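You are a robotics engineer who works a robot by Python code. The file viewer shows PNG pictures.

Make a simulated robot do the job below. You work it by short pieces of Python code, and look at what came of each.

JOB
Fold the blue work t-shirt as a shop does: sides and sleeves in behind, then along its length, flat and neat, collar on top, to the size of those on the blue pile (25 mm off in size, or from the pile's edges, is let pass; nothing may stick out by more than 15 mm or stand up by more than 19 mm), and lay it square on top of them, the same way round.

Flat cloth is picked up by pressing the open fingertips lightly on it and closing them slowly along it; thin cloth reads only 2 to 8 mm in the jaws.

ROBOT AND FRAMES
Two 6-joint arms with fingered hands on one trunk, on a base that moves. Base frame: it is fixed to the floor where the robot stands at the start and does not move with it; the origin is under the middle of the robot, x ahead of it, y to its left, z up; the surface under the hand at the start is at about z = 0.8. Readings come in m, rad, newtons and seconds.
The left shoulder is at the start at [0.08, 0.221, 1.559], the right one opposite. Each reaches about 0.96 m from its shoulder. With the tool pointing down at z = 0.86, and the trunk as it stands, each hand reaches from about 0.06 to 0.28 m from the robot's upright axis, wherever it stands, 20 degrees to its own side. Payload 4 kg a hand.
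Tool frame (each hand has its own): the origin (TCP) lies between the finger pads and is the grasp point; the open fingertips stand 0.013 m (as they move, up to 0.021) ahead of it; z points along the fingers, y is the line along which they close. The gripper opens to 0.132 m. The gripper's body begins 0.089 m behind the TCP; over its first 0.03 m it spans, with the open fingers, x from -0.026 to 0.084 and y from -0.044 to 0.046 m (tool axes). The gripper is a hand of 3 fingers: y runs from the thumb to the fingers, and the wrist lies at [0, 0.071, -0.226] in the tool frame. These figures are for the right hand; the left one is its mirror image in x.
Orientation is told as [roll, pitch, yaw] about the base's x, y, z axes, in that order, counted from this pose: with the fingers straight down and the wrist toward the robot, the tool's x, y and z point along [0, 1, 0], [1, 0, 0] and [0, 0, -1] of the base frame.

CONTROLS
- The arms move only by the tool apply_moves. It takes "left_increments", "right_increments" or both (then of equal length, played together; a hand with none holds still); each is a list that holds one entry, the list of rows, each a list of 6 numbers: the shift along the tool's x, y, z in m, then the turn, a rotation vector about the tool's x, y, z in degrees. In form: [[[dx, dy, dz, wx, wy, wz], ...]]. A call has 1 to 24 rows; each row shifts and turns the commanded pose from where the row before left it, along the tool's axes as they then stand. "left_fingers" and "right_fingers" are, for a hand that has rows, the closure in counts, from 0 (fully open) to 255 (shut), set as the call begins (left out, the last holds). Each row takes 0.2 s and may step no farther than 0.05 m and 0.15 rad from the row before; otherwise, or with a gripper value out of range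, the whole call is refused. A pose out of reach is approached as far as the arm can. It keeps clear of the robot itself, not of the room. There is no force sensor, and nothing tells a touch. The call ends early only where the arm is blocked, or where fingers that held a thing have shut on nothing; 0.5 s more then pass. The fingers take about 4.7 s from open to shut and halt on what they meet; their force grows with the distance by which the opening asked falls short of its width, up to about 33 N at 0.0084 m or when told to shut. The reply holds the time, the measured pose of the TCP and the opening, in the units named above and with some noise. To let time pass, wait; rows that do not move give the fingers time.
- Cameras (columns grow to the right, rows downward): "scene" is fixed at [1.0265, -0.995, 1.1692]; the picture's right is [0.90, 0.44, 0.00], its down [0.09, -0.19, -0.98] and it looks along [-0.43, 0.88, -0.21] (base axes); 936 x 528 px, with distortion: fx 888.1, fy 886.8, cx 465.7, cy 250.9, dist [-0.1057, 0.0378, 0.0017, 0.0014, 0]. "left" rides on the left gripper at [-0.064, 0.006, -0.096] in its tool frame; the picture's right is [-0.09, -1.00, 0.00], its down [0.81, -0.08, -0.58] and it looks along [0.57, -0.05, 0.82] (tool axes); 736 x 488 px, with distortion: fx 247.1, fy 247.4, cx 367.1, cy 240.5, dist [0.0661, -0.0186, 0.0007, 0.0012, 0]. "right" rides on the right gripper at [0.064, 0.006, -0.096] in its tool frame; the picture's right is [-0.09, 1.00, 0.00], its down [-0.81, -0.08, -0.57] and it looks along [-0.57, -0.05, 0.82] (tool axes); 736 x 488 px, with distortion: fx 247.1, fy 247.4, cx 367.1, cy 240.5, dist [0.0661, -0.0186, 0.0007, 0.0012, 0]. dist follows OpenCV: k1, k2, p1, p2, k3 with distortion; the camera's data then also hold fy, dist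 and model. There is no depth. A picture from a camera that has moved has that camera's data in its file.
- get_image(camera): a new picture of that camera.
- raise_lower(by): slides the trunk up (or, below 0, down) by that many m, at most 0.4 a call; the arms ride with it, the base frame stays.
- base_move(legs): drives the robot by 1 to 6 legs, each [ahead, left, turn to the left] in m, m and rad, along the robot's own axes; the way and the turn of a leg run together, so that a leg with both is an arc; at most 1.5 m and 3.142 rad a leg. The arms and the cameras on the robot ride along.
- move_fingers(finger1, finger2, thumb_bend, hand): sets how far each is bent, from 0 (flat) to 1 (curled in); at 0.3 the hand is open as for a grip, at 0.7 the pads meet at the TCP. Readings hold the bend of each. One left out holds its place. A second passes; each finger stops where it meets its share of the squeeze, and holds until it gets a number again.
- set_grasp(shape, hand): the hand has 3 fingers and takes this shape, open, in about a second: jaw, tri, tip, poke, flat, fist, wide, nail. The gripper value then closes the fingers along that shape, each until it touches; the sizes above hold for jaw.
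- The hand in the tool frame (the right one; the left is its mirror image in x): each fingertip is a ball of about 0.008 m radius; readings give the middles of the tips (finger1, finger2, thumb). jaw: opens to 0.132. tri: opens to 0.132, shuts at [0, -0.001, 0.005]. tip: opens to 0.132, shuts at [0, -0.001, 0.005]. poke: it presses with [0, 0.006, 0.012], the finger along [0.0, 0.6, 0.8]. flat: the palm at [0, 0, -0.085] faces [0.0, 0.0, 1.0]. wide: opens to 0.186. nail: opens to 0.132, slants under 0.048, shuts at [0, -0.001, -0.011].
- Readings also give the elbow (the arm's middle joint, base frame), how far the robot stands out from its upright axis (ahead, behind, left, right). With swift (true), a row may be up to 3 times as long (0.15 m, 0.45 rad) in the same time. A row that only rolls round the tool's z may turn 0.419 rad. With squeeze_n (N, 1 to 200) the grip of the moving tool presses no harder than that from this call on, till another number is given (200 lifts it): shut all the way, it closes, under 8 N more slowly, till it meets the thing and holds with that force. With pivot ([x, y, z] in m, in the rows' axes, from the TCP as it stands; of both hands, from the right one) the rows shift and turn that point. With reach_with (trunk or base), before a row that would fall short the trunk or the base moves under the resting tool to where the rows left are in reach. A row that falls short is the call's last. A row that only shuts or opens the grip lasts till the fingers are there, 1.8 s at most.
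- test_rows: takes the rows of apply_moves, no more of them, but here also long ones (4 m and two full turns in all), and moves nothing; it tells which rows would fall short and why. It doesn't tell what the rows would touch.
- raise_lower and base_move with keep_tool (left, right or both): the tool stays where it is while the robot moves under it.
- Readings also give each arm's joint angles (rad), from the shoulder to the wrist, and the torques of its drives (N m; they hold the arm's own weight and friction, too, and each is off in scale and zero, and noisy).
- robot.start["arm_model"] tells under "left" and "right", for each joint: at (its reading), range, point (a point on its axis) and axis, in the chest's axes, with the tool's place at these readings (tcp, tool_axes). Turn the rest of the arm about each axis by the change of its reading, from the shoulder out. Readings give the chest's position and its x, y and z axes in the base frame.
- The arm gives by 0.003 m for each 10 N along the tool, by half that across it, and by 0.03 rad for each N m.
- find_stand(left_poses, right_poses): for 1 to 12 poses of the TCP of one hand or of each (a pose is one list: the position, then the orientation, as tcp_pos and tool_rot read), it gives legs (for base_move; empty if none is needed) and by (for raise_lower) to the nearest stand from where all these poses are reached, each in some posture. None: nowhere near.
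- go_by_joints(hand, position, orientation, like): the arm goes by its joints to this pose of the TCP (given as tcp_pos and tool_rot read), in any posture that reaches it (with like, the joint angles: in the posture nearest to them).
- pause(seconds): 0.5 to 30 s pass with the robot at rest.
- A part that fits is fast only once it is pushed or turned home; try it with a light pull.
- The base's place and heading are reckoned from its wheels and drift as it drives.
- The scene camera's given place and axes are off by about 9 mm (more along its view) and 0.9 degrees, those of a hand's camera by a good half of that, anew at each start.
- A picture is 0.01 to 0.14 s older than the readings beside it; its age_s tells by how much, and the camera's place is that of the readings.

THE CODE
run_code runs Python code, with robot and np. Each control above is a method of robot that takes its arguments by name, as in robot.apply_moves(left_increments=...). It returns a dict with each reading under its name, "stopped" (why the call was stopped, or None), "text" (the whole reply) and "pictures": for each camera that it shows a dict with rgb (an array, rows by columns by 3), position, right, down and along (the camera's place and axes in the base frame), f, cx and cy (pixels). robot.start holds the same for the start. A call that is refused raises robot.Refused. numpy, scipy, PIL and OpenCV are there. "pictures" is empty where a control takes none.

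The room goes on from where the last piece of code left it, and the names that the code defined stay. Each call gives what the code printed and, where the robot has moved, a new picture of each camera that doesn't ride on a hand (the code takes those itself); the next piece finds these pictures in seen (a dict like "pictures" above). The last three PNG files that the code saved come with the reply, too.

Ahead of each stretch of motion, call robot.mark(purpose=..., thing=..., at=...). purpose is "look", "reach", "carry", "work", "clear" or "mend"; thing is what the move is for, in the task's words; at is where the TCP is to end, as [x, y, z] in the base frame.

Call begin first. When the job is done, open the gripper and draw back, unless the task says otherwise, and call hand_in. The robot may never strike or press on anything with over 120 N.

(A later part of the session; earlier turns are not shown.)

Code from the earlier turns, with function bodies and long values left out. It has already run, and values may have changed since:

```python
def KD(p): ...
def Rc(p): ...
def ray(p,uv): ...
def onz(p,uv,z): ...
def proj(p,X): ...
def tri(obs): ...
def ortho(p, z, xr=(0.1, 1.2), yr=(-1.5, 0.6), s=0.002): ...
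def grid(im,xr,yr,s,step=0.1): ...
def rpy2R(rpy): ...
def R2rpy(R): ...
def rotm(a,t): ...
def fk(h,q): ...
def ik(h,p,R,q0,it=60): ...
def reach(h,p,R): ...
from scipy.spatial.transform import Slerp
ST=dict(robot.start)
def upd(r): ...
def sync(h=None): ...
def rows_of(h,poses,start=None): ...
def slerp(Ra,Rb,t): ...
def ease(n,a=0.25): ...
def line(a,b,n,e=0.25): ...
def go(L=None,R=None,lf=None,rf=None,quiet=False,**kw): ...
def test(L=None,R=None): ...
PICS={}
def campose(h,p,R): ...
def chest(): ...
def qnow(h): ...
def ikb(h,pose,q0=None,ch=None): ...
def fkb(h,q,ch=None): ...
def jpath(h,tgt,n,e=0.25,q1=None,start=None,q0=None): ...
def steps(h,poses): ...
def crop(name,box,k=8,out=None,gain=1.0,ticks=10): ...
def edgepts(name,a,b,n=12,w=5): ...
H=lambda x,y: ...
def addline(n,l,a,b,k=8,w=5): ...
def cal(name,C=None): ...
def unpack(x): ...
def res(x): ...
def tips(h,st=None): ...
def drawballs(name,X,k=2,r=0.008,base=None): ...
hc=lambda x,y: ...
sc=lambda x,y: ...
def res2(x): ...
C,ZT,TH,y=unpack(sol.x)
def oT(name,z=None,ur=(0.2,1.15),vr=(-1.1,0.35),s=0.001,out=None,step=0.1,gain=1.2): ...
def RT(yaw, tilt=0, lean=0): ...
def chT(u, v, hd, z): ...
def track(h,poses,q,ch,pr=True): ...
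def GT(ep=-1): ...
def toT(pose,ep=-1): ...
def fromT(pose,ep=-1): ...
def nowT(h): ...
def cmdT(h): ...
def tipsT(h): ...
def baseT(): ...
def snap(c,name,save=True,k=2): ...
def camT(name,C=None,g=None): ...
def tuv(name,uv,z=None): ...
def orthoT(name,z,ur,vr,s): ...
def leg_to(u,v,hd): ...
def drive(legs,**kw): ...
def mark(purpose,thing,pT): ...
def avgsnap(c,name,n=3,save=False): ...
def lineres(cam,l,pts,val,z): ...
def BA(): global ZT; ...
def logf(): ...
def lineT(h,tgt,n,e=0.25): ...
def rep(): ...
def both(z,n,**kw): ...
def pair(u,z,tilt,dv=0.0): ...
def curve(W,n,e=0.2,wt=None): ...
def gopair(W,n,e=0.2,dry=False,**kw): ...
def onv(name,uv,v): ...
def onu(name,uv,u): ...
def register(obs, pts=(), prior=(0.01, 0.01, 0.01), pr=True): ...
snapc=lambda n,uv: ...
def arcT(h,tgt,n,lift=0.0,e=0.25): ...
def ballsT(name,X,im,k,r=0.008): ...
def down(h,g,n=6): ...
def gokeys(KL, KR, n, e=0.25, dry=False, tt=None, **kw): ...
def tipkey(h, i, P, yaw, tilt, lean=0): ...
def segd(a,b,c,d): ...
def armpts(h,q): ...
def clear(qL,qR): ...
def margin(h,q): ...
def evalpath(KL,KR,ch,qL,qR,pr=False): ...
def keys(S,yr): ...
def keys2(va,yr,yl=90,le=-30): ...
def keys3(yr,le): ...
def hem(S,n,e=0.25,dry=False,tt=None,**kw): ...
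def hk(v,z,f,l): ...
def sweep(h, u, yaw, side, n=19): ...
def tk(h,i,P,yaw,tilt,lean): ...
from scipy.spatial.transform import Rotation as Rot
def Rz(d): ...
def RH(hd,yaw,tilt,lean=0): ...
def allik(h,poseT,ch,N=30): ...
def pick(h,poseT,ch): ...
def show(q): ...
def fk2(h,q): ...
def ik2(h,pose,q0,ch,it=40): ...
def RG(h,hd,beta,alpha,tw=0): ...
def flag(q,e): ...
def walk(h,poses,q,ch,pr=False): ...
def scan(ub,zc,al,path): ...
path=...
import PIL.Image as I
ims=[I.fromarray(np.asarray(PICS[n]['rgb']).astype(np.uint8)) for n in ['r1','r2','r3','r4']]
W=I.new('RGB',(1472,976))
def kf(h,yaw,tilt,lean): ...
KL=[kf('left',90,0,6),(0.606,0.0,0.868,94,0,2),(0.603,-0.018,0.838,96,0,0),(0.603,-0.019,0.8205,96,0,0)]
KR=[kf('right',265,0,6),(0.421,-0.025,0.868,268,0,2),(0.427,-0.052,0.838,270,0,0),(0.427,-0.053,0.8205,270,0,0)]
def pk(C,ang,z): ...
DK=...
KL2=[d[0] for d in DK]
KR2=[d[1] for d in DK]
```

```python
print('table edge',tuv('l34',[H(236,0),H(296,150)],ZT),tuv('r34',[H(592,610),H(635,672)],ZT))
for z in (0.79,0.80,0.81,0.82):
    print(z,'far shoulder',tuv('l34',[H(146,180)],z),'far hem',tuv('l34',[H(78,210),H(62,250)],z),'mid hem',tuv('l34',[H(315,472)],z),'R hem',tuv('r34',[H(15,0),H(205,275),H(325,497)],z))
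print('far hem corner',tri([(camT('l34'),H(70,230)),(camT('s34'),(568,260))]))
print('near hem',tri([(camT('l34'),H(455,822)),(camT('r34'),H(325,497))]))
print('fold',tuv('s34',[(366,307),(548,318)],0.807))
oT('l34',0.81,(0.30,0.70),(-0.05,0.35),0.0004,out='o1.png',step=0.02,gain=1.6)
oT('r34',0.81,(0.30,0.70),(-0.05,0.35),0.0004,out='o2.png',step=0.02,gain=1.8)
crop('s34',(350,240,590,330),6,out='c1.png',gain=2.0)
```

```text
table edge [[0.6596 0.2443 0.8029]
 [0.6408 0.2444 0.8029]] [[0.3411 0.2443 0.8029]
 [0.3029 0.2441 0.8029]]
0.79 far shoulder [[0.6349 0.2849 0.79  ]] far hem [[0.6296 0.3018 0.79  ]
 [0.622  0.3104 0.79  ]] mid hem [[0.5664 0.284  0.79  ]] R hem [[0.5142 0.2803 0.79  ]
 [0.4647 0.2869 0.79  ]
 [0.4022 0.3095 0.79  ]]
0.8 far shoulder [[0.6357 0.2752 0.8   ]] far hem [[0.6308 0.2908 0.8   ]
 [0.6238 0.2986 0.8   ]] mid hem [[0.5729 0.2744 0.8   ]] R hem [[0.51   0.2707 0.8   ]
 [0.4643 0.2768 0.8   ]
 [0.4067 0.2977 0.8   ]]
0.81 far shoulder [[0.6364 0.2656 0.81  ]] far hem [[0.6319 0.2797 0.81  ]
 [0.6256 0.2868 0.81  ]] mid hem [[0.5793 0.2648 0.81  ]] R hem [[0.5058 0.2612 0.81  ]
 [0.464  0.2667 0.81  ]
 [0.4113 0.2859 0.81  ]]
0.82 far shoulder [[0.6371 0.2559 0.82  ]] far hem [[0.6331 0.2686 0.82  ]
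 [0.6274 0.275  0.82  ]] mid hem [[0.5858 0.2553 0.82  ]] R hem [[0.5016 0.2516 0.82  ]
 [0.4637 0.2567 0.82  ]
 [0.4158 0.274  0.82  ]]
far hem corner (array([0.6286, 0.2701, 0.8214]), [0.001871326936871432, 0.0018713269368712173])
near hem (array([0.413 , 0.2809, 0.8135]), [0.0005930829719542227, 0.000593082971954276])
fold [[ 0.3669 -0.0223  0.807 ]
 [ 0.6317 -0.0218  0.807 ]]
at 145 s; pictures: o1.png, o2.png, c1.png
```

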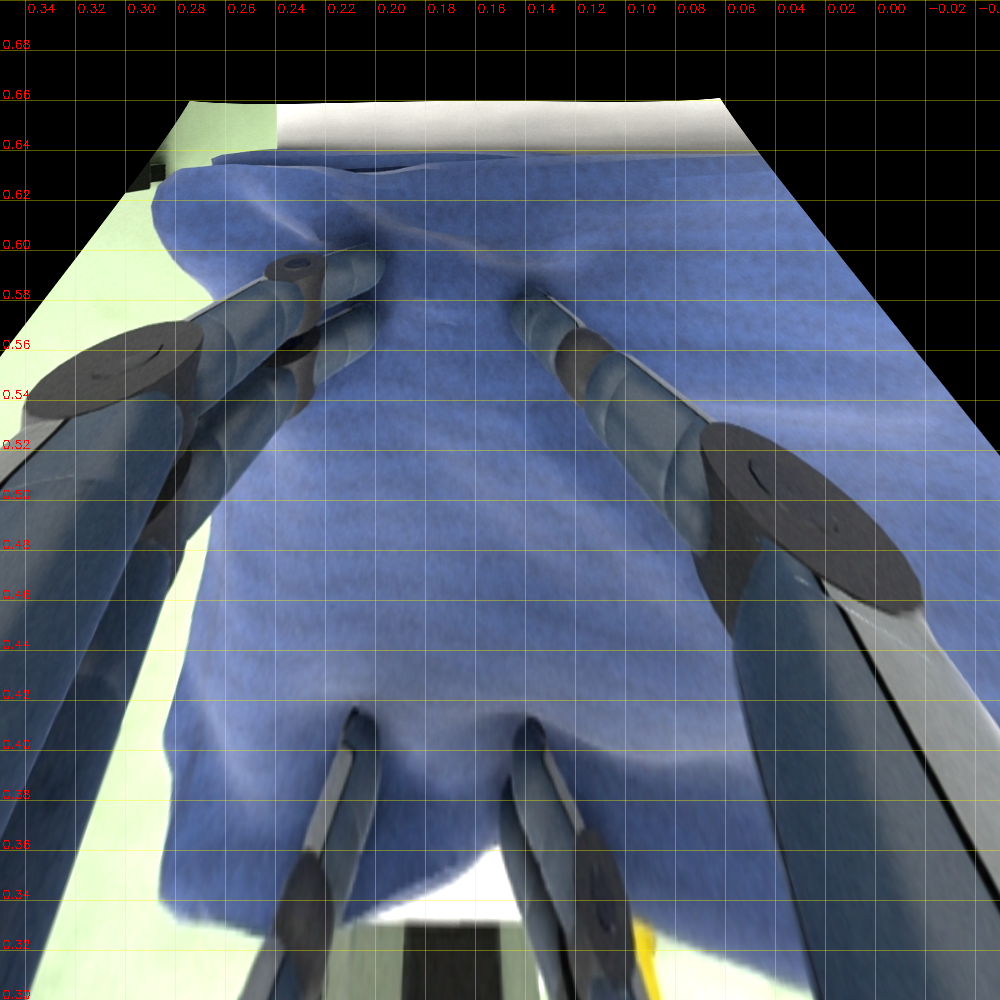

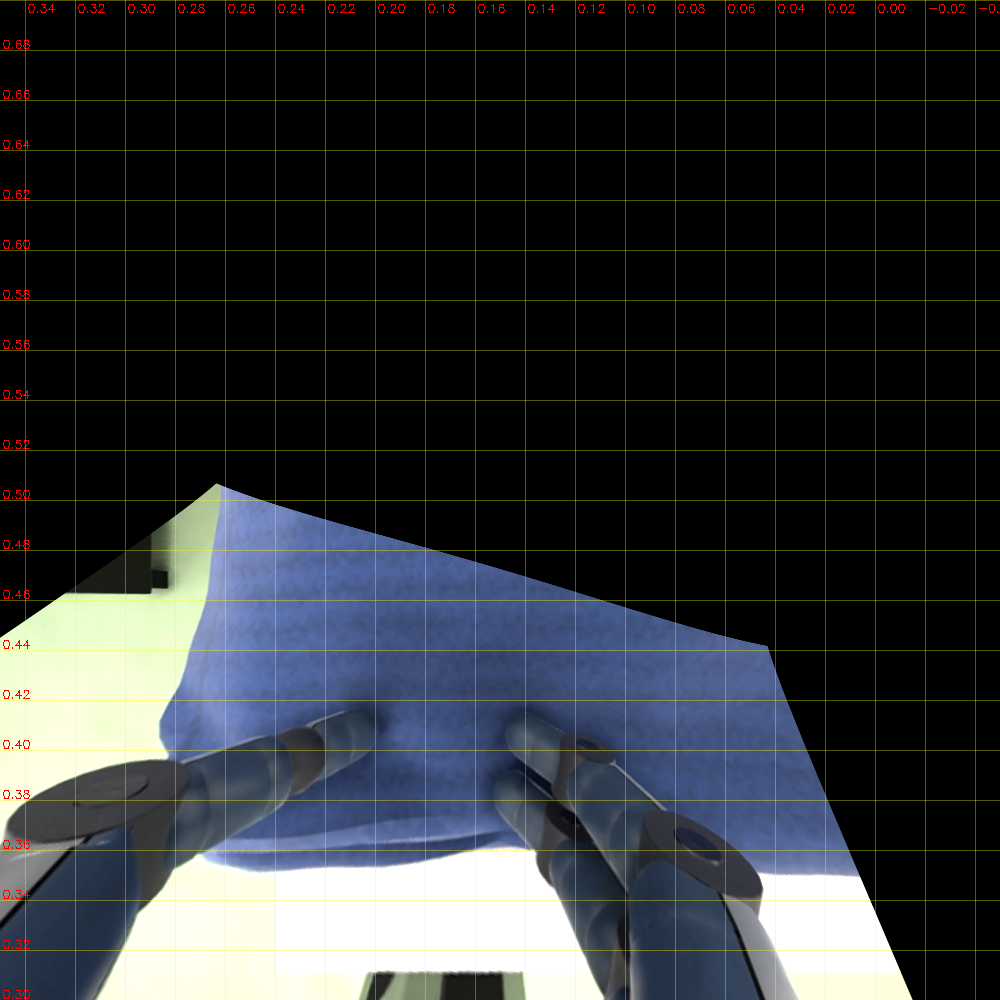

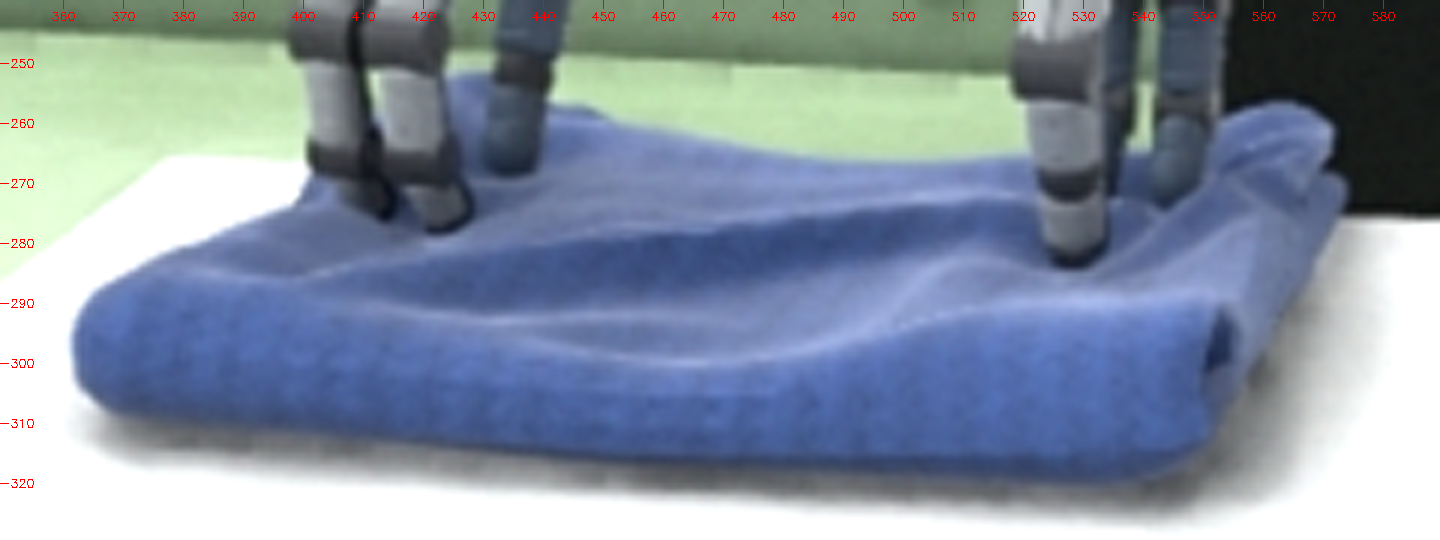

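```python
print('cabinet feet',tuv('l34',[H(62,232),H(45,255),H(0,265)],0.0),tuv('r34',[H(133,295),H(118,313),H(0,355)],0.0))
def chnow():
    b=baseT(); return chT(b[0],b[1],np.degrees(b[2]),ST['chest position'][2])
def relto(poseT,b_from,b_to,dz=0):
    # pose given with the base at b_from -> same pose relative to the base at b_to (deg)
    Rr=Rz(b_to[2]-b_from[2]); p=Rr@(poseT[0]-np.array([b_from[0],b_from[1],0]))+np.array([b_to[0],b_to[1],dz])
    return (p,Rr@poseT[1])
def bnow():
    b=baseT(); return (b[0],b[1],np.degrees(b[2]))
def fkT(h,q,ch):
    x,R,pts=fk2(h,q); return ch[0]+ch[1]@x, ch[1]@R, [ch[0]+ch[1]@p for p in pts]
def ease(n,e=0.25):
    t=np.linspace(0,1,401); v=np.minimum(1,np.minimum(t,1-t)/e+0.12); s=np.r_[0,np.cumsum((v[1:]+v[:-1])/2)]; s/=s[-1]
    return np.interp(np.arange(1,n+1)/n,t,s)
def jp(h,P0,P1,q0,q1,ch,ss):
    q0,_=ik2(h,P0,q0,ch); q1,e=ik2(h,P1,q1,ch); out=[]; Q=[]
    for s in ss:
        q=q0+(q1-q0)*s; x,R,pts=fkT(h,q,ch); out.append((x,R)); Q.append(q)
    return out,Q
def lowz(h,P,w=0.1):
    p,R=P; s=1 if h=='right' else -1
    pts=[(0.012,w/2+.008,0.005,.008),(-0.012,w/2+.008,0.005,.008),(0,-w/2-.009,0.004,.008),(0,0.071,-0.226,0.06),(s*0.075,0.006,-0.1,0.02),(0,w/2+0.02,-0.04,0.012),(0,0,-0.12,0.048)]
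    return min((p+R@np.array(x[:3]))[2]-x[3] for x in pts)
B1=(0.46,0.76,-85); AL=35
ch=chnow(); b0=bnow(); print(b0, ST['chest position'])
pre={'left':(np.array([0.635,0.335,0.975]),RG('left',-90,88,AL)),'right':(np.array([0.355,0.335,0.975]),RG('right',-90,88,AL))}
P0={'left':(np.array([0.585,0.187,0.875]),RT(85,0,0)),'right':(np.array([0.405,0.187,0.875]),RT(259,0,0))}
JP={}
for h in ('left','right'):
    P1=relto(pre[h],B1,b0)
    JP[h],Q=jp(h,P0[h],P1,qnow(h),np.array([0.1,-0.4,1.7,2.6,-1.1,0.6]),ch,ease(20))
    print(h,show(Q[0]),'->',show(Q[-1]))
for a,b in zip(JP['left'],JP['right']): print(a[0].round(3),round(lowz('left',a),3),b[0].round(3),round(lowz('right',b),3),round(np.linalg.norm(a[0]-b[0]),3))
```

```text
cabinet feet [[0.506  1.2226 0.    ]
 [0.4721 1.2739 0.    ]
 [0.4575 1.3597 0.    ]] [[ 0.4987  1.2271 -0.    ]
 [ 0.482   1.2809  0.    ]
 [ 0.4848  1.563   0.    ]]
(np.float64(-0.07710006427424733), np.float64(0.12031862649302286), np.float64(-44.796314788774794)) [-0.1004, 0.0962, 1.3994]
left  0.86  0.21  1.64  0.75 -1.89  1.62 ->  0.34 -0.44  1.72  2.39 -1.35  1.02
right -1.12  0.65  0.94  0.64 -1.25  2.01 ->  0.24 -0.57  1.79  2.54 -1.23  0.76
[0.583 0.178 0.873] 0.859 [0.404 0.179 0.87 ] 0.856 0.178
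[0.578 0.162 0.87 ] 0.853 [0.402 0.165 0.862] 0.845 0.175
[0.569 0.138 0.866] 0.845 [0.399 0.144 0.851] 0.831 0.171
[0.557 0.107 0.863] 0.836 [0.393 0.118 0.839] 0.814 0.166
[0.54  0.072 0.861] 0.829 [0.384 0.088 0.828] 0.798 0.16
[0.521 0.039 0.863] 0.825 [0.374 0.058 0.822] 0.786 0.154
[0.501 0.009 0.868] 0.824 [0.363 0.03  0.819] 0.778 0.148
[ 0.481 -0.017  0.875] 0.826 [0.351 0.002 0.821] 0.775 0.142
[ 0.46  -0.04   0.883] 0.83 [ 0.338 -0.025  0.826] 0.776 0.136
[ 0.44  -0.059  0.894] 0.837 [ 0.324 -0.053  0.835] 0.78 0.13
[ 0.421 -0.075  0.905] 0.845 [ 0.308 -0.081  0.846] 0.789 0.127
[ 0.403 -0.087  0.917] 0.854 [ 0.291 -0.109  0.861] 0.8 0.127
[ 0.386 -0.095  0.929] 0.864 [ 0.271 -0.138  0.877] 0.814 0.134
[ 0.372 -0.1    0.941] 0.875 [ 0.248 -0.166  0.895] 0.83 0.148
[ 0.359 -0.102  0.951] 0.873 [ 0.222 -0.195  0.914] 0.843 0.17
[ 0.348 -0.101  0.961] 0.865 [ 0.192 -0.222  0.934] 0.843 0.199
[ 0.34  -0.098  0.967] 0.859 [ 0.165 -0.243  0.95 ] 0.845 0.228
[ 0.335 -0.095  0.972] 0.855 [ 0.142 -0.258  0.963] 0.847 0.253
[ 0.332 -0.093  0.974] 0.852 [ 0.126 -0.267  0.971] 0.849 0.27
[ 0.331 -0.091  0.975] 0.851 [ 0.117 -0.272  0.975] 0.851 0.28
at 145 s; pictures: none, as the robot has not moved
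```

```python
from scipy.interpolate import PchipInterpolator as PI
def TB(Ps): return [fromT(P) for P in Ps]
def maxstep(Ps,P0):
    a=[P0]+list(Ps); return max(np.linalg.norm(a[i+1][0]-a[i][0]) for i in range(len(Ps))), max(Rot.from_matrix(a[i][1].T@a[i+1][1]).magnitude() for i in range(len(Ps)))
A={};S1={}
for h,uu,yw in (('left',0.585,85),('right',0.405,259)):
    R=RT(yw,0,0)
    A[h]=[(np.array([uu,v,z]),R) for v,z in [(0.177,0.8205),(0.184,0.8205),(0.187,0.8205),(0.187,0.826),(0.187,0.842),(0.186,0.865)]]
    P1=relto(pre[h],B1,b0); ss=ease(18,0.2)
    J,Q=jp(h,A[h][-1],P1,qnow(h),np.array([0.1,-0.4,1.7,2.6,-1.1,0.6]),ch,ss)
    p0=A[h][-1][0]; p1=P1[0]; S1[h]=[]
    for s,j in zip(ss,J):
        p=p0+(p1-p0)*s; p[2]=p0[2]+(p1[2]-p0[2])*(1-(1-s)**2.5)
        S1[h].append((p,j[1]))
    print(h,maxstep(S1[h],A[h][-1]))
qL,qR=qnow('left'),qnow('right')
for a,b in zip(S1['left'],S1['right']):
    qL,eL=ik2('left',a,qL,ch); qR,eR=ik2('right',b,qR,ch)
    print(a[0].round(3),round(lowz('left',a),3),flag(qL,eL),'|',b[0].round(3),round(lowz('right',b),3),flag(qR,eR),round(np.linalg.norm(a[0]-b[0]),3))
r=test(L=TB(A['left']+S1['left']),R=TB(A['right']+S1['right']))
print(r['text'] if isinstance(r,dict) else r)
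```

```text
left (np.float64(0.028525417206850732), 0.1277978616316312)
right (np.float64(0.03823712782707412), 0.1882229043826151)
[0.581 0.181 0.87 ] 0.855  0.87  0.20  1.63  0.76 -1.89  1.60   | [0.4   0.178 0.87 ] 0.855 -1.12  0.63  0.97  0.65 -1.25  2.02   0.181
[0.572 0.171 0.879] 0.86  0.88  0.18  1.67  0.82 -1.92  1.59   | [0.39  0.162 0.879] 0.861 -1.08  0.56  1.10  0.70 -1.30  2.03   0.182
[0.558 0.157 0.892] 0.868  0.90  0.15  1.72  0.93 -1.95  1.58   | [0.375 0.138 0.892] 0.869 -1.02  0.47  1.27  0.78 -1.35  2.05   0.185
[0.541 0.138 0.906] 0.876  0.91  0.12  1.77  1.06 -1.98  1.57 ! | [0.356 0.108 0.906] 0.877 -0.94  0.36  1.44  0.88 -1.38  2.06   0.188
[0.525 0.12  0.919] 0.882  0.93  0.08  1.80  1.19 -1.99  1.56 ! | [0.337 0.077 0.919] 0.884 -0.85  0.25  1.59  0.99 -1.38  2.05   0.193
[0.508 0.102 0.93 ] 0.888  0.93  0.05  1.82  1.31 -1.99  1.56 ! | [0.318 0.047 0.93 ] 0.89 -0.75  0.15  1.71  1.10 -1.37  2.02   0.198
[0.491 0.084 0.94 ] 0.892  0.93  0.01  1.83  1.42 -1.98  1.55 ! | [0.299 0.017 0.94 ] 0.895 -0.65  0.05  1.80  1.21 -1.34  1.97   0.204
[0.475 0.066 0.949] 0.896  0.93 -0.04  1.83  1.52 -1.96  1.53   | [ 0.28  -0.013  0.949] 0.899 -0.54 -0.05  1.88  1.33 -1.31  1.89   0.21
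[0.458 0.047 0.956] 0.899  0.92 -0.08  1.83  1.62 -1.92  1.52   | [ 0.261 -0.043  0.956] 0.901 -0.42 -0.15  1.93  1.46 -1.28  1.79   0.217
[0.441 0.029 0.961] 0.901  0.89 -0.13  1.82  1.71 -1.88  1.49   | [ 0.242 -0.073  0.961] 0.903 -0.30 -0.25  1.96  1.59 -1.26  1.67   0.224
[0.425 0.011 0.966] 0.903  0.86 -0.18  1.81  1.79 -1.83  1.45   | [ 0.223 -0.103  0.966] 0.905 -0.18 -0.33  1.97  1.73 -1.26  1.54   0.231
[ 0.408 -0.007  0.969] 0.905  0.82 -0.23  1.80  1.88 -1.78  1.41   | [ 0.204 -0.133  0.969] 0.906 -0.07 -0.40  1.96  1.86 -1.26  1.42   0.239
[ 0.391 -0.026  0.972] 0.905  0.76 -0.28  1.79  1.96 -1.71  1.36   | [ 0.185 -0.163  0.972] 0.907  0.04 -0.46  1.94  1.99 -1.27  1.29   0.248
[ 0.374 -0.044  0.974] 0.89  0.68 -0.33  1.77  2.05 -1.63  1.29   | [ 0.166 -0.194  0.974] 0.897  0.14 -0.51  1.90  2.13 -1.28  1.16   0.256
[ 0.358 -0.062  0.975] 0.873  0.58 -0.38  1.75  2.16 -1.53  1.21   | [ 0.148 -0.224  0.975] 0.878  0.21 -0.54  1.86  2.27 -1.27  1.03   0.265
[ 0.344 -0.077  0.975] 0.861  0.47 -0.42  1.74  2.26 -1.44  1.12   | [ 0.132 -0.248  0.975] 0.863  0.24 -0.56  1.83  2.40 -1.26  0.91   0.273
[ 0.335 -0.087  0.975] 0.854  0.38 -0.43  1.73  2.34 -1.38  1.06   | [ 0.122 -0.264  0.975] 0.854  0.24 -0.57  1.80  2.49 -1.24  0.81   0.278
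[ 0.331 -0.091  0.975] 0.851  0.34 -0.44  1.72  2.39 -1.35  1.02   | [ 0.117 -0.272  0.975] 0.851  0.24 -0.57  1.79  2.54 -1.23  0.76   0.28
left hand would fall short: row 23, 24 (row 23: the arm would meet the robot's body; short by 0.015 m and 0.052 rad; the last pose is in reach with the trunk moved by 0.05 m; with reach_with the robot looks for a place from which the rows are in reach)
right hand would fall short: row 6, 21, 22, 23, 24 (row 6: the arm would meet the other arm; short by 0.017 m and 0.0 rad; the last pose is in reach with the trunk moved by 0.1 m; with reach_with the robot looks for a place from which the rows are in reach)
left fingertips at the last pose, as now bent (base frame): [[0.353, -0.024, 0.942], [0.33, -0.032, 0.944], [0.343, -0.029, 1.007]]
right fingertips at the last pose, as now bent (base frame): [[0.174, -0.257, 0.944], [0.176, -0.233, 0.944], [0.176, -0.247, 1.008]]
left hand would fall short: row 23, 24 (row 23: the arm would meet the robot's body; short by 0.015 m and 0.052 rad; the last pose is in reach with the trunk moved by 0.05 m; with reach_with the robot looks for a place from which the rows are in reach)
right hand would fall short: row 6, 21, 22, 23, 24 (row 6: the arm would meet the other arm; short by 0.017 m and 0.0 rad; the last pose is in reach with the trunk moved by 0.1 m; with reach_with the robot looks for a place from which the rows are in reach)
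left fingertips at the last pose, as now bent (base frame): [[0.353, -0.024, 0.942], [0.33, -0.032, 0.944], [0.343, -0.029, 1.007]]
right fingertips at the last pose, as now bent (base frame): [[0.174, -0.257, 0.944], [0.176, -0.233, 0.944], [0.176, -0.247, 1.008]]
at 145 s; pictures: scene
```

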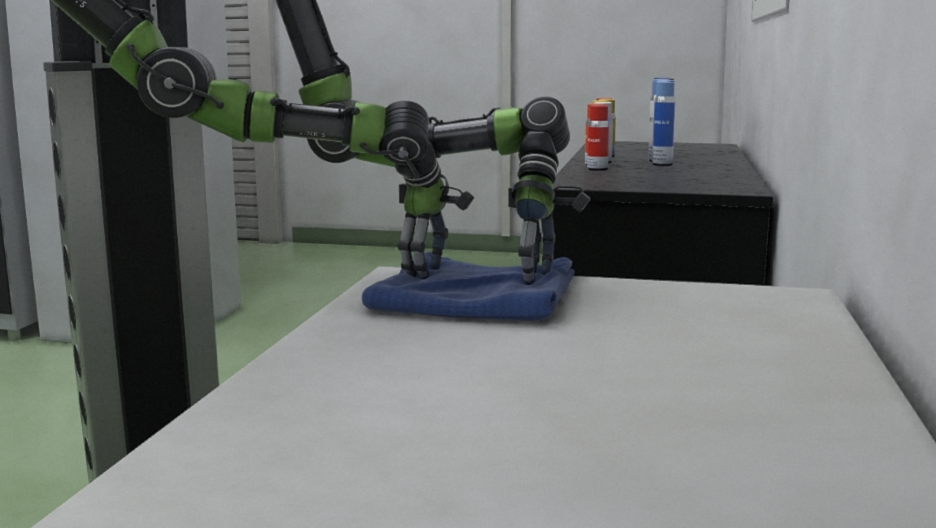

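```python
def mkswing(pre,B1,n=22):
    A={};S1={}
    for h,uu,yw in (('left',0.585,85),('right',0.405,259)):
        R=RT(yw,0,0)
        A[h]=[(np.array([uu,v,z]),R) for v,z in [(0.177,0.8205),(0.184,0.8205),(0.187,0.8205),(0.187,0.826),(0.186,0.842),(0.178,0.858)]]
        P1=relto(pre[h],B1,b0); fine=np.linspace(0,1,101)[1:]
        J,Q=jp(h,A[h][-1],P1,qnow(h),np.array([0.1,-0.4,1.7,2.6,-1.1,0.6]),ch,fine)
        Rs=[A[h][-1][1]]+[j[1] for j in J]; ang=np.r_[0,np.cumsum([Rot.from_matrix(Rs[i].T@Rs[i+1]).magnitude() for i in range(100)])]
        sl=Slerp(ang/ang[-1],Rot.from_matrix(Rs)); ss=ease(n,0.17)
        p0=A[h][-1][0]; p1=P1[0]; S1[h]=[]
        for s in ss:
            p=p0+(p1-p0)*s; p[2]=p0[2]+(p1[2]-p0[2])*(1-(1-s)**1.8)
            S1[h].append((p,sl(min(s,1)).as_matrix()))
    return A,S1
from scipy.spatial.transform import Slerp
B1=(0.44,0.81,-82)
pre={'left':(np.array([0.635,0.30,0.975]),RG('left',-90,85,AL)),'right':(np.array([0.355,0.30,0.975]),RG('right',-90,85,AL))}
A,S1=mkswing(pre,B1)
print([maxstep(S1[h],A[h][-1]) for h in ('left','right')])
qL,qR=qnow('left'),qnow('right')
for a,b in zip(S1['left'],S1['right']):
    qL,eL=ik2('left',a,qL,ch); qR,eR=ik2('right',b,qR,ch)
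    print(a[0].round(3),round(lowz('left',a),3),flag(qL,eL),'|',b[0].round(3),round(lowz('right',b),3),flag(qR,eR),round(np.linalg.norm(a[0]-b[0]),3))
def gp(v,z,be,tw=0,uc=0.497,hw=0.10,hd=-90):
    return {'left':(np.array([uc+hw,v,z]),RG('left',hd,be,AL,tw)),'right':(np.array([uc-hw,v,z]),RG('right',hd,be,AL,tw))}
seq=[gp(0.33,0.85,88,hw=0.135),gp(0.32,0.795,90,hw=0.13),gp(0.267,0.795,90),gp(0.267,0.807,90),gp(0.25,0.88,82),gp(0.22,0.96,72,4),gp(0.20,1.04,62,10),gp(0.19,1.12,58,15),gp(0.19,1.18,58,16)]
chB=chT(*B1,1.32)
for s in seq:
    qL,eL=ik2('left',s['left'],qL,chB); qR,eR=ik2('right',s['right'],qR,chB); print(s['left'][0].round(3),flag(qL,eL),'|',flag(qR,eR))
idx=[2,5,8,11,14,17,19,21]
rows={h:A[h]+[S1[h][i] for i in idx]+[relto(s[h],B1,b0,0.08) for s in seq] for h in ('left','right')}
r=test(L=TB(rows['left']),R=TB(rows['right']))
```

```text
[(np.float64(0.022975261185461438), 0.08838048678275305), (np.float64(0.03129309213561918), 0.12177964060274152)]
[0.582 0.173 0.861] 0.847  0.85  0.20  1.61  0.74 -1.86  1.60   | [0.402 0.171 0.861] 0.846 -1.11  0.63  0.95  0.66 -1.24  1.99   0.181
[0.577 0.164 0.866] 0.85  0.85  0.18  1.64  0.78 -1.87  1.60   | [0.395 0.157 0.866] 0.848 -1.07  0.56  1.06  0.71 -1.27  1.99   0.182
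[0.569 0.15  0.875] 0.855  0.85  0.16  1.68  0.85 -1.88  1.59   | [0.385 0.136 0.875] 0.851 -1.01  0.48  1.20  0.80 -1.29  1.99   0.184
[0.558 0.132 0.885] 0.86  0.84  0.13  1.72  0.93 -1.89  1.58   | [0.373 0.109 0.885] 0.855 -0.94  0.37  1.35  0.90 -1.30  1.98   0.187
[0.548 0.114 0.894] 0.865  0.84  0.11  1.75  1.01 -1.89  1.57   | [0.36  0.082 0.894] 0.859 -0.86  0.28  1.48  1.00 -1.28  1.95   0.191
[0.538 0.096 0.903] 0.87  0.84  0.08  1.77  1.09 -1.89  1.57   | [0.347 0.055 0.903] 0.863 -0.78  0.19  1.58  1.10 -1.26  1.91   0.194
[0.527 0.077 0.912] 0.874  0.83  0.06  1.79  1.18 -1.88  1.56   | [0.335 0.028 0.912] 0.867 -0.70  0.10  1.66  1.20 -1.23  1.86   0.199
[0.517 0.059 0.92 ] 0.878  0.82  0.04  1.80  1.26 -1.86  1.54   | [0.322 0.001 0.92 ] 0.871 -0.61  0.02  1.73  1.30 -1.20  1.80   0.203
[0.507 0.041 0.928] 0.882  0.81  0.01  1.80  1.34 -1.84  1.53   | [ 0.31  -0.026  0.928] 0.875 -0.53 -0.05  1.78  1.40 -1.17  1.72   0.208
[0.496 0.023 0.935] 0.885  0.79 -0.01  1.80  1.42 -1.81  1.51   | [ 0.297 -0.053  0.935] 0.879 -0.45 -0.12  1.82  1.50 -1.15  1.64   0.213
[0.486 0.005 0.941] 0.888  0.77 -0.03  1.79  1.50 -1.78  1.49   | [ 0.284 -0.08   0.941] 0.883 -0.37 -0.18  1.84  1.61 -1.13  1.56   0.219
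[ 0.475 -0.013  0.947] 0.891  0.75 -0.06  1.78  1.58 -1.74  1.46   | [ 0.272 -0.107  0.947] 0.887 -0.29 -0.24  1.85  1.71 -1.12  1.47   0.224
[ 0.465 -0.031  0.953] 0.894  0.71 -0.08  1.77  1.66 -1.70  1.44   | [ 0.259 -0.134  0.953] 0.89 -0.21 -0.29  1.86  1.81 -1.12  1.38   0.23
[ 0.455 -0.049  0.958] 0.896  0.67 -0.10  1.75  1.73 -1.65  1.40   | [ 0.246 -0.161  0.958] 0.894 -0.13 -0.32  1.86  1.91 -1.12  1.30   0.236
[ 0.444 -0.067  0.962] 0.899  0.63 -0.13  1.72  1.81 -1.59  1.37   | [ 0.234 -0.188  0.962] 0.897 -0.06 -0.36  1.85  2.01 -1.11  1.22   0.242
[ 0.434 -0.086  0.966] 0.901  0.57 -0.15  1.70  1.90 -1.53  1.33   | [ 0.221 -0.215  0.966] 0.898  0.00 -0.38  1.83  2.11 -1.11  1.14   0.249
[ 0.423 -0.104  0.969] 0.902  0.51 -0.17  1.67  1.99 -1.47  1.28   | [ 0.208 -0.241  0.969] 0.891  0.06 -0.40  1.82  2.20 -1.10  1.06   0.255
[ 0.413 -0.122  0.972] 0.89  0.43 -0.19  1.65  2.08 -1.39  1.23   | [ 0.196 -0.268  0.972] 0.881  0.10 -0.41  1.80  2.30 -1.09  0.98   0.262
[ 0.403 -0.14   0.974] 0.878  0.35 -0.20  1.62  2.19 -1.32  1.17   | [ 0.183 -0.295  0.974] 0.873  0.14 -0.42  1.77  2.40 -1.07  0.90   0.269
[ 0.395 -0.154  0.975] 0.868  0.28 -0.21  1.60  2.28 -1.26  1.11   | [ 0.173 -0.316  0.975] 0.866  0.16 -0.42  1.76  2.49 -1.06  0.83   0.274
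[ 0.389 -0.163  0.975] 0.863  0.23 -0.22  1.59  2.34 -1.21  1.07   | [ 0.167 -0.33   0.975] 0.862  0.16 -0.42  1.74  2.55 -1.05  0.78   0.278
[ 0.387 -0.168  0.975] 0.86  0.20 -0.22  1.59  2.38 -1.19  1.05   | [ 0.164 -0.337  0.975] 0.86  0.17 -0.41  1.73  2.58 -1.04  0.75   0.28
[0.632 0.33  0.85 ]  0.23 -0.23  1.42  2.43 -1.38  0.92   |  0.13 -0.42  1.56  2.66 -1.23  0.59  
[0.627 0.32  0.795]  0.19 -0.09  1.08  2.47 -1.55  0.74   |  0.11 -0.28  1.25  2.70 -1.41  0.47  
[0.597 0.267 0.795]  0.05  0.03  0.95  2.56 -1.49  0.64   | -0.01 -0.15  1.13  2.78 -1.35  0.39  
[0.597 0.267 0.807]  0.05  0.00  1.02  2.56 -1.44  0.67   | -0.01 -0.17  1.20  2.78 -1.31  0.41  
[0.597 0.25  0.88 ]  0.04 -0.12  1.48  2.44 -1.05  0.95   | -0.00 -0.28  1.62  2.70 -0.90  0.62  
[0.597 0.22  0.96 ]  0.04 -0.09  1.81  1.99 -0.74  1.49   |  0.03 -0.26  1.97  2.17 -0.49  1.23  
[0.597 0.2   1.04 ]  0.04  0.07  2.02  1.32 -0.78  2.26   |  0.06 -0.10  2.21  1.06 -0.58  2.42  
[0.597 0.19  1.12 ]  0.04  0.26  2.11  1.04 -1.00  2.62   |  0.07  0.12  2.32  0.75 -0.90  2.81  
[0.597 0.19  1.18 ]  0.04  0.39  2.15  0.96 -1.10  2.77   |  0.07  0.27  2.37  0.67 -1.07  2.95  
every row is in reach
left fingertips at the last pose, as now bent (base frame): [[0.476, -0.171, 1.23], [0.453, -0.177, 1.233], [0.478, -0.208, 1.285]]
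right fingertips at the last pose, as now bent (base frame): [[0.326, -0.346, 1.232], [0.328, -0.323, 1.234], [0.363, -0.342, 1.285]]
at 145 s; pictures: scene
```

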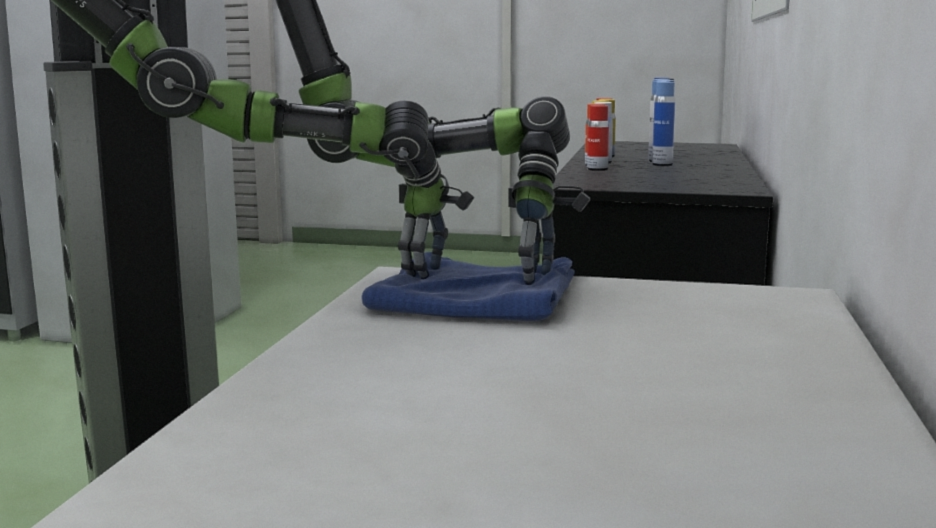

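```python
B1=(0.47,0.81,-85)
A,S1=mkswing(pre,B1,20)
print([maxstep(S1[h],A[h][-1]) for h in ('left','right')])
r=test(L=TB(A['left']+S1['left'][1::2]),R=TB(A['right']+S1['right'][1::2]))
if 'fall short' not in r['text']:
    mark('work','blue work t-shirt: slide its open end over the table edge',A['left'][2][0])
    go(L=TB(A['left']),R=TB(A['right']))
    if ST['stopped'] is None:
        mark('reach','blue work t-shirt: its shoulders at the table edge',(0.497,0.267,0.805))
        go(L=TB(S1['left']),R=TB(S1['right']),lf=62,rf=62)
    rep(); print(qnow('left'),qnow('right'),ST['stands out'])
    avgsnap('scene','s35',3,True); avgsnap('left','l35',3,True); avgsnap('right','r35',3,True)
```

```text
[(np.float64(0.025403112339264785), 0.09921979833354877), (np.float64(0.034816411906749924), 0.1314685853348934)]
every row is in reach
left fingertips at the last pose, as now bent (base frame): [[0.413, -0.083, 0.942], [0.39, -0.09, 0.944], [0.406, -0.089, 1.007]]
right fingertips at the last pose, as now bent (base frame): [[0.234, -0.316, 0.943], [0.236, -0.292, 0.945], [0.239, -0.307, 1.008]]
Traceback (most recent call last):
  File "code91", line 7, in <module>
    go(L=TB(A['left']),R=TB(A['right']))
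    ~~^^^^^^^^^^^^^^^^^^^^^^^^^^^^^^^^^^
  File "code4", line 39, in go
    if not quiet: show(r)
                  ~~~~^^^
  File "code81", line 8, in show
    def show(q): return 'none' if q is None else ' '.join('%5.2f'%x for x in q)
                                                 ~~~~~~~~^^^^^^^^^^^^^^^^^^^^^^
  File "code81", line 8, in <genexpr>
    def show(q): return 'none' if q is None else ' '.join('%5.2f'%x for x in q)
                                                          ~~~~~~~^~
TypeError: must be real number, not str
at 147 s; pictures: scene
```

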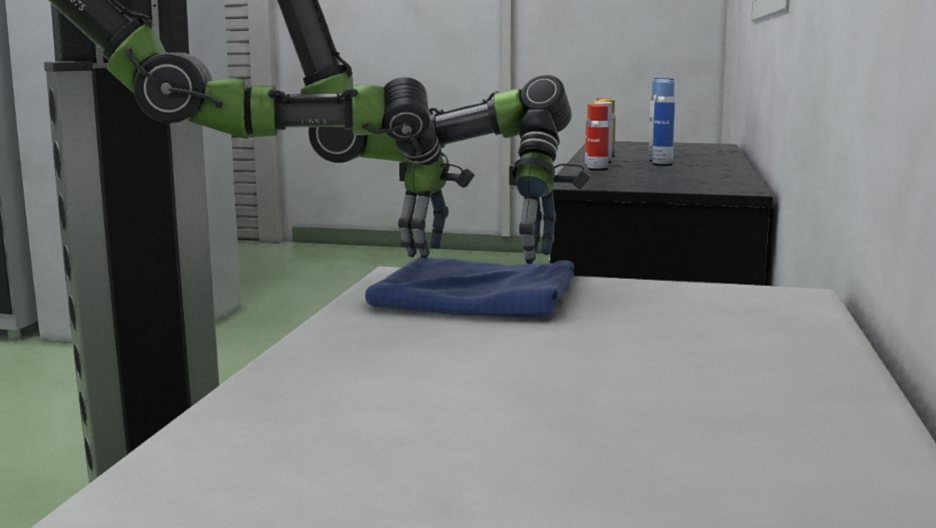

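```python
import types,dis
def names(co):
    s=set(i.argval for i in dis.get_instructions(co) if i.opname=='LOAD_GLOBAL')
    for c in co.co_consts:
        if isinstance(c,types.CodeType): s|=names(c)
    return s
G=globals()
old={k:f for k,f in G.items() if isinstance(f,types.FunctionType) and f.__code__.co_filename.startswith('code') and int(f.__code__.co_filename[4:])<73}
used={}
for k,f in old.items():
    for n in names(f.__code__): used.setdefault(n,[]).append(k)
print(sorted(set(int(f.__code__.co_filename[4:]) for f in G.values() if isinstance(f,types.FunctionType) and f.__code__.co_filename.startswith('code'))))
for n,ks in sorted(used.items()):
    if n in G and n not in old:
        o=G[n]
        print(n, (o.__code__.co_filename if isinstance(o,types.FunctionType) else type(o).__name__), ks[:6])
rep(); print(ST['time_s'])
```

```text
[2, 3, 4, 6, 8, 12, 13, 14, 15, 16, 17, 18, 19, 21, 23, 26, 28, 35, 37, 38, 39, 41, 47, 52, 54, 56, 63, 67, 69, 73, 78, 80, 81, 82, 83, 84, 85, 88, 89, 90, 92]
CAL dict ['cal', 'BA']
CMD dict ['sync', 'rows_of', 'go', 'jpath', 'cmdT', 'lineT']
EP list ['snap', 'GT', 'baseT', 'drive', 'BA', 'register']
FREE dict ['res', 'BA']
FT list ['logf']
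Image module ['crop', 'avgsnap', 'oT', '_snap']
JI list ['qnow']
KN list ['res2', 'BA']
LINES list ['addline', 'res', 'BA']
LN list ['res', 'BA']
LV dict ['BA', 'register']
MOD dict ['fk', 'ik', 'margin']
PICS dict ['campose', 'crop', 'edgepts', 'cal', 'drawballs', '_snap']
PL ndarray ['both', 'pair']
PR ndarray ['both', 'pair']
PTS dict ['res', 'BA']
PV dict ['BA']
PchipInterpolator type ['curve', 'gokeys', 'sweep']
R0 ndarray ['rpy2R', 'R2rpy', 'RT']
Rot type ['rpy2R', 'R2rpy', 'ik', 'rows_of', 'slerp', 'cal']
ST dict ['upd', 'sync', 'snap', 'chest', 'qnow', 'tips']
YL int ['hk']
YR int ['hk']
Z ndarray ['arcT', 'down']
ZT float64 ['tuv', 'oT', 'BA', 'register']
cv2 module ['ray', 'proj', 'ortho', 'grid', 'crop', 'drawballs']
ease code88 ['line', 'jpath', 'curve', 'arcT', 'gokeys']
np module ['KD', 'Rc', 'ray', 'onz', 'proj', 'tri']
robot Robot ['go', 'test', 'avgsnap', '_snap', 'drive', 'mark']
show code81 ['go', 'drive']
left cmd [0.585 0.178 0.858] now [0.5838 0.1793 0.8578] w 0.0459 tipz [0.8533 0.8519 0.8544] bend [0.56, 0.56, 0.56] tq [0.45, 11.15, -0.68, 6.01, 1.03, -0.08, 0.09]
right cmd [0.405 0.178 0.858] now [0.4043 0.1788 0.8576] w 0.0467 tipz [0.8525 0.8522 0.8536] bend [0.56, 0.56, 0.55] tq [-0.27, 31.46, -0.86, 10.66, 0.44, 0.31, -0.03]
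146.4
at 147 s; pictures: none, as the robot has not moved
```

```python
def show(q):
    if q is None: return 'none'
    if isinstance(q,dict):
        print('t',q.get('time_s'),'stopped',q.get('stopped')); return
    return ' '.join('%5.2f'%x for x in q)
r=test(L=TB(S1['left']),R=TB(S1['right']))
if 'fall short' not in r['text']:
    mark('reach','blue work t-shirt: its shoulders at the table edge',(0.497,0.267,0.805))
    go(L=TB(S1['left']),R=TB(S1['right']),lf=62,rf=62)
    rep(); print(qnow('left'),qnow('right'),ST['stands out'])
    avgsnap('scene','s35',3,True); avgsnap('left','l35',3,True); avgsnap('right','r35',3,True)
```

```text
every row is in reach
left fingertips at the last pose, as now bent (base frame): [[0.413, -0.083, 0.943], [0.39, -0.09, 0.944], [0.406, -0.089, 1.006]]
right fingertips at the last pose, as now bent (base frame): [[0.235, -0.316, 0.943], [0.237, -0.292, 0.944], [0.239, -0.307, 1.008]]
t 151.9 stopped None
left cmd [ 0.3781 -0.1627  0.975 ] now [ 0.3783 -0.1612  0.9746] w 0.1008 tipz [0.9159 0.9168 1.033 ] bend [0.4, 0.4, 0.39] tq [1.04, 4.18, -0.71, 6.23, 1.11, -0.92, 0.08]
right cmd [ 0.1643 -0.3434  0.975 ] now [ 0.1648 -0.3422  0.9748] w 0.0991 tipz [0.9172 0.9173 1.0334] bend [0.4, 0.4, 0.4] tq [-1.35, 4.58, -0.31, 12.11, 0.69, -0.8, -0.13]
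[ 0.161 -0.258  1.625  2.424 -1.14   0.974] [ 0.237 -0.375  1.712  2.501 -1.096  0.862] [0.54, 0.29, 0.33, 0.34]
at 152 s; pictures: scene, s35.png, l35.png, r35.png
```

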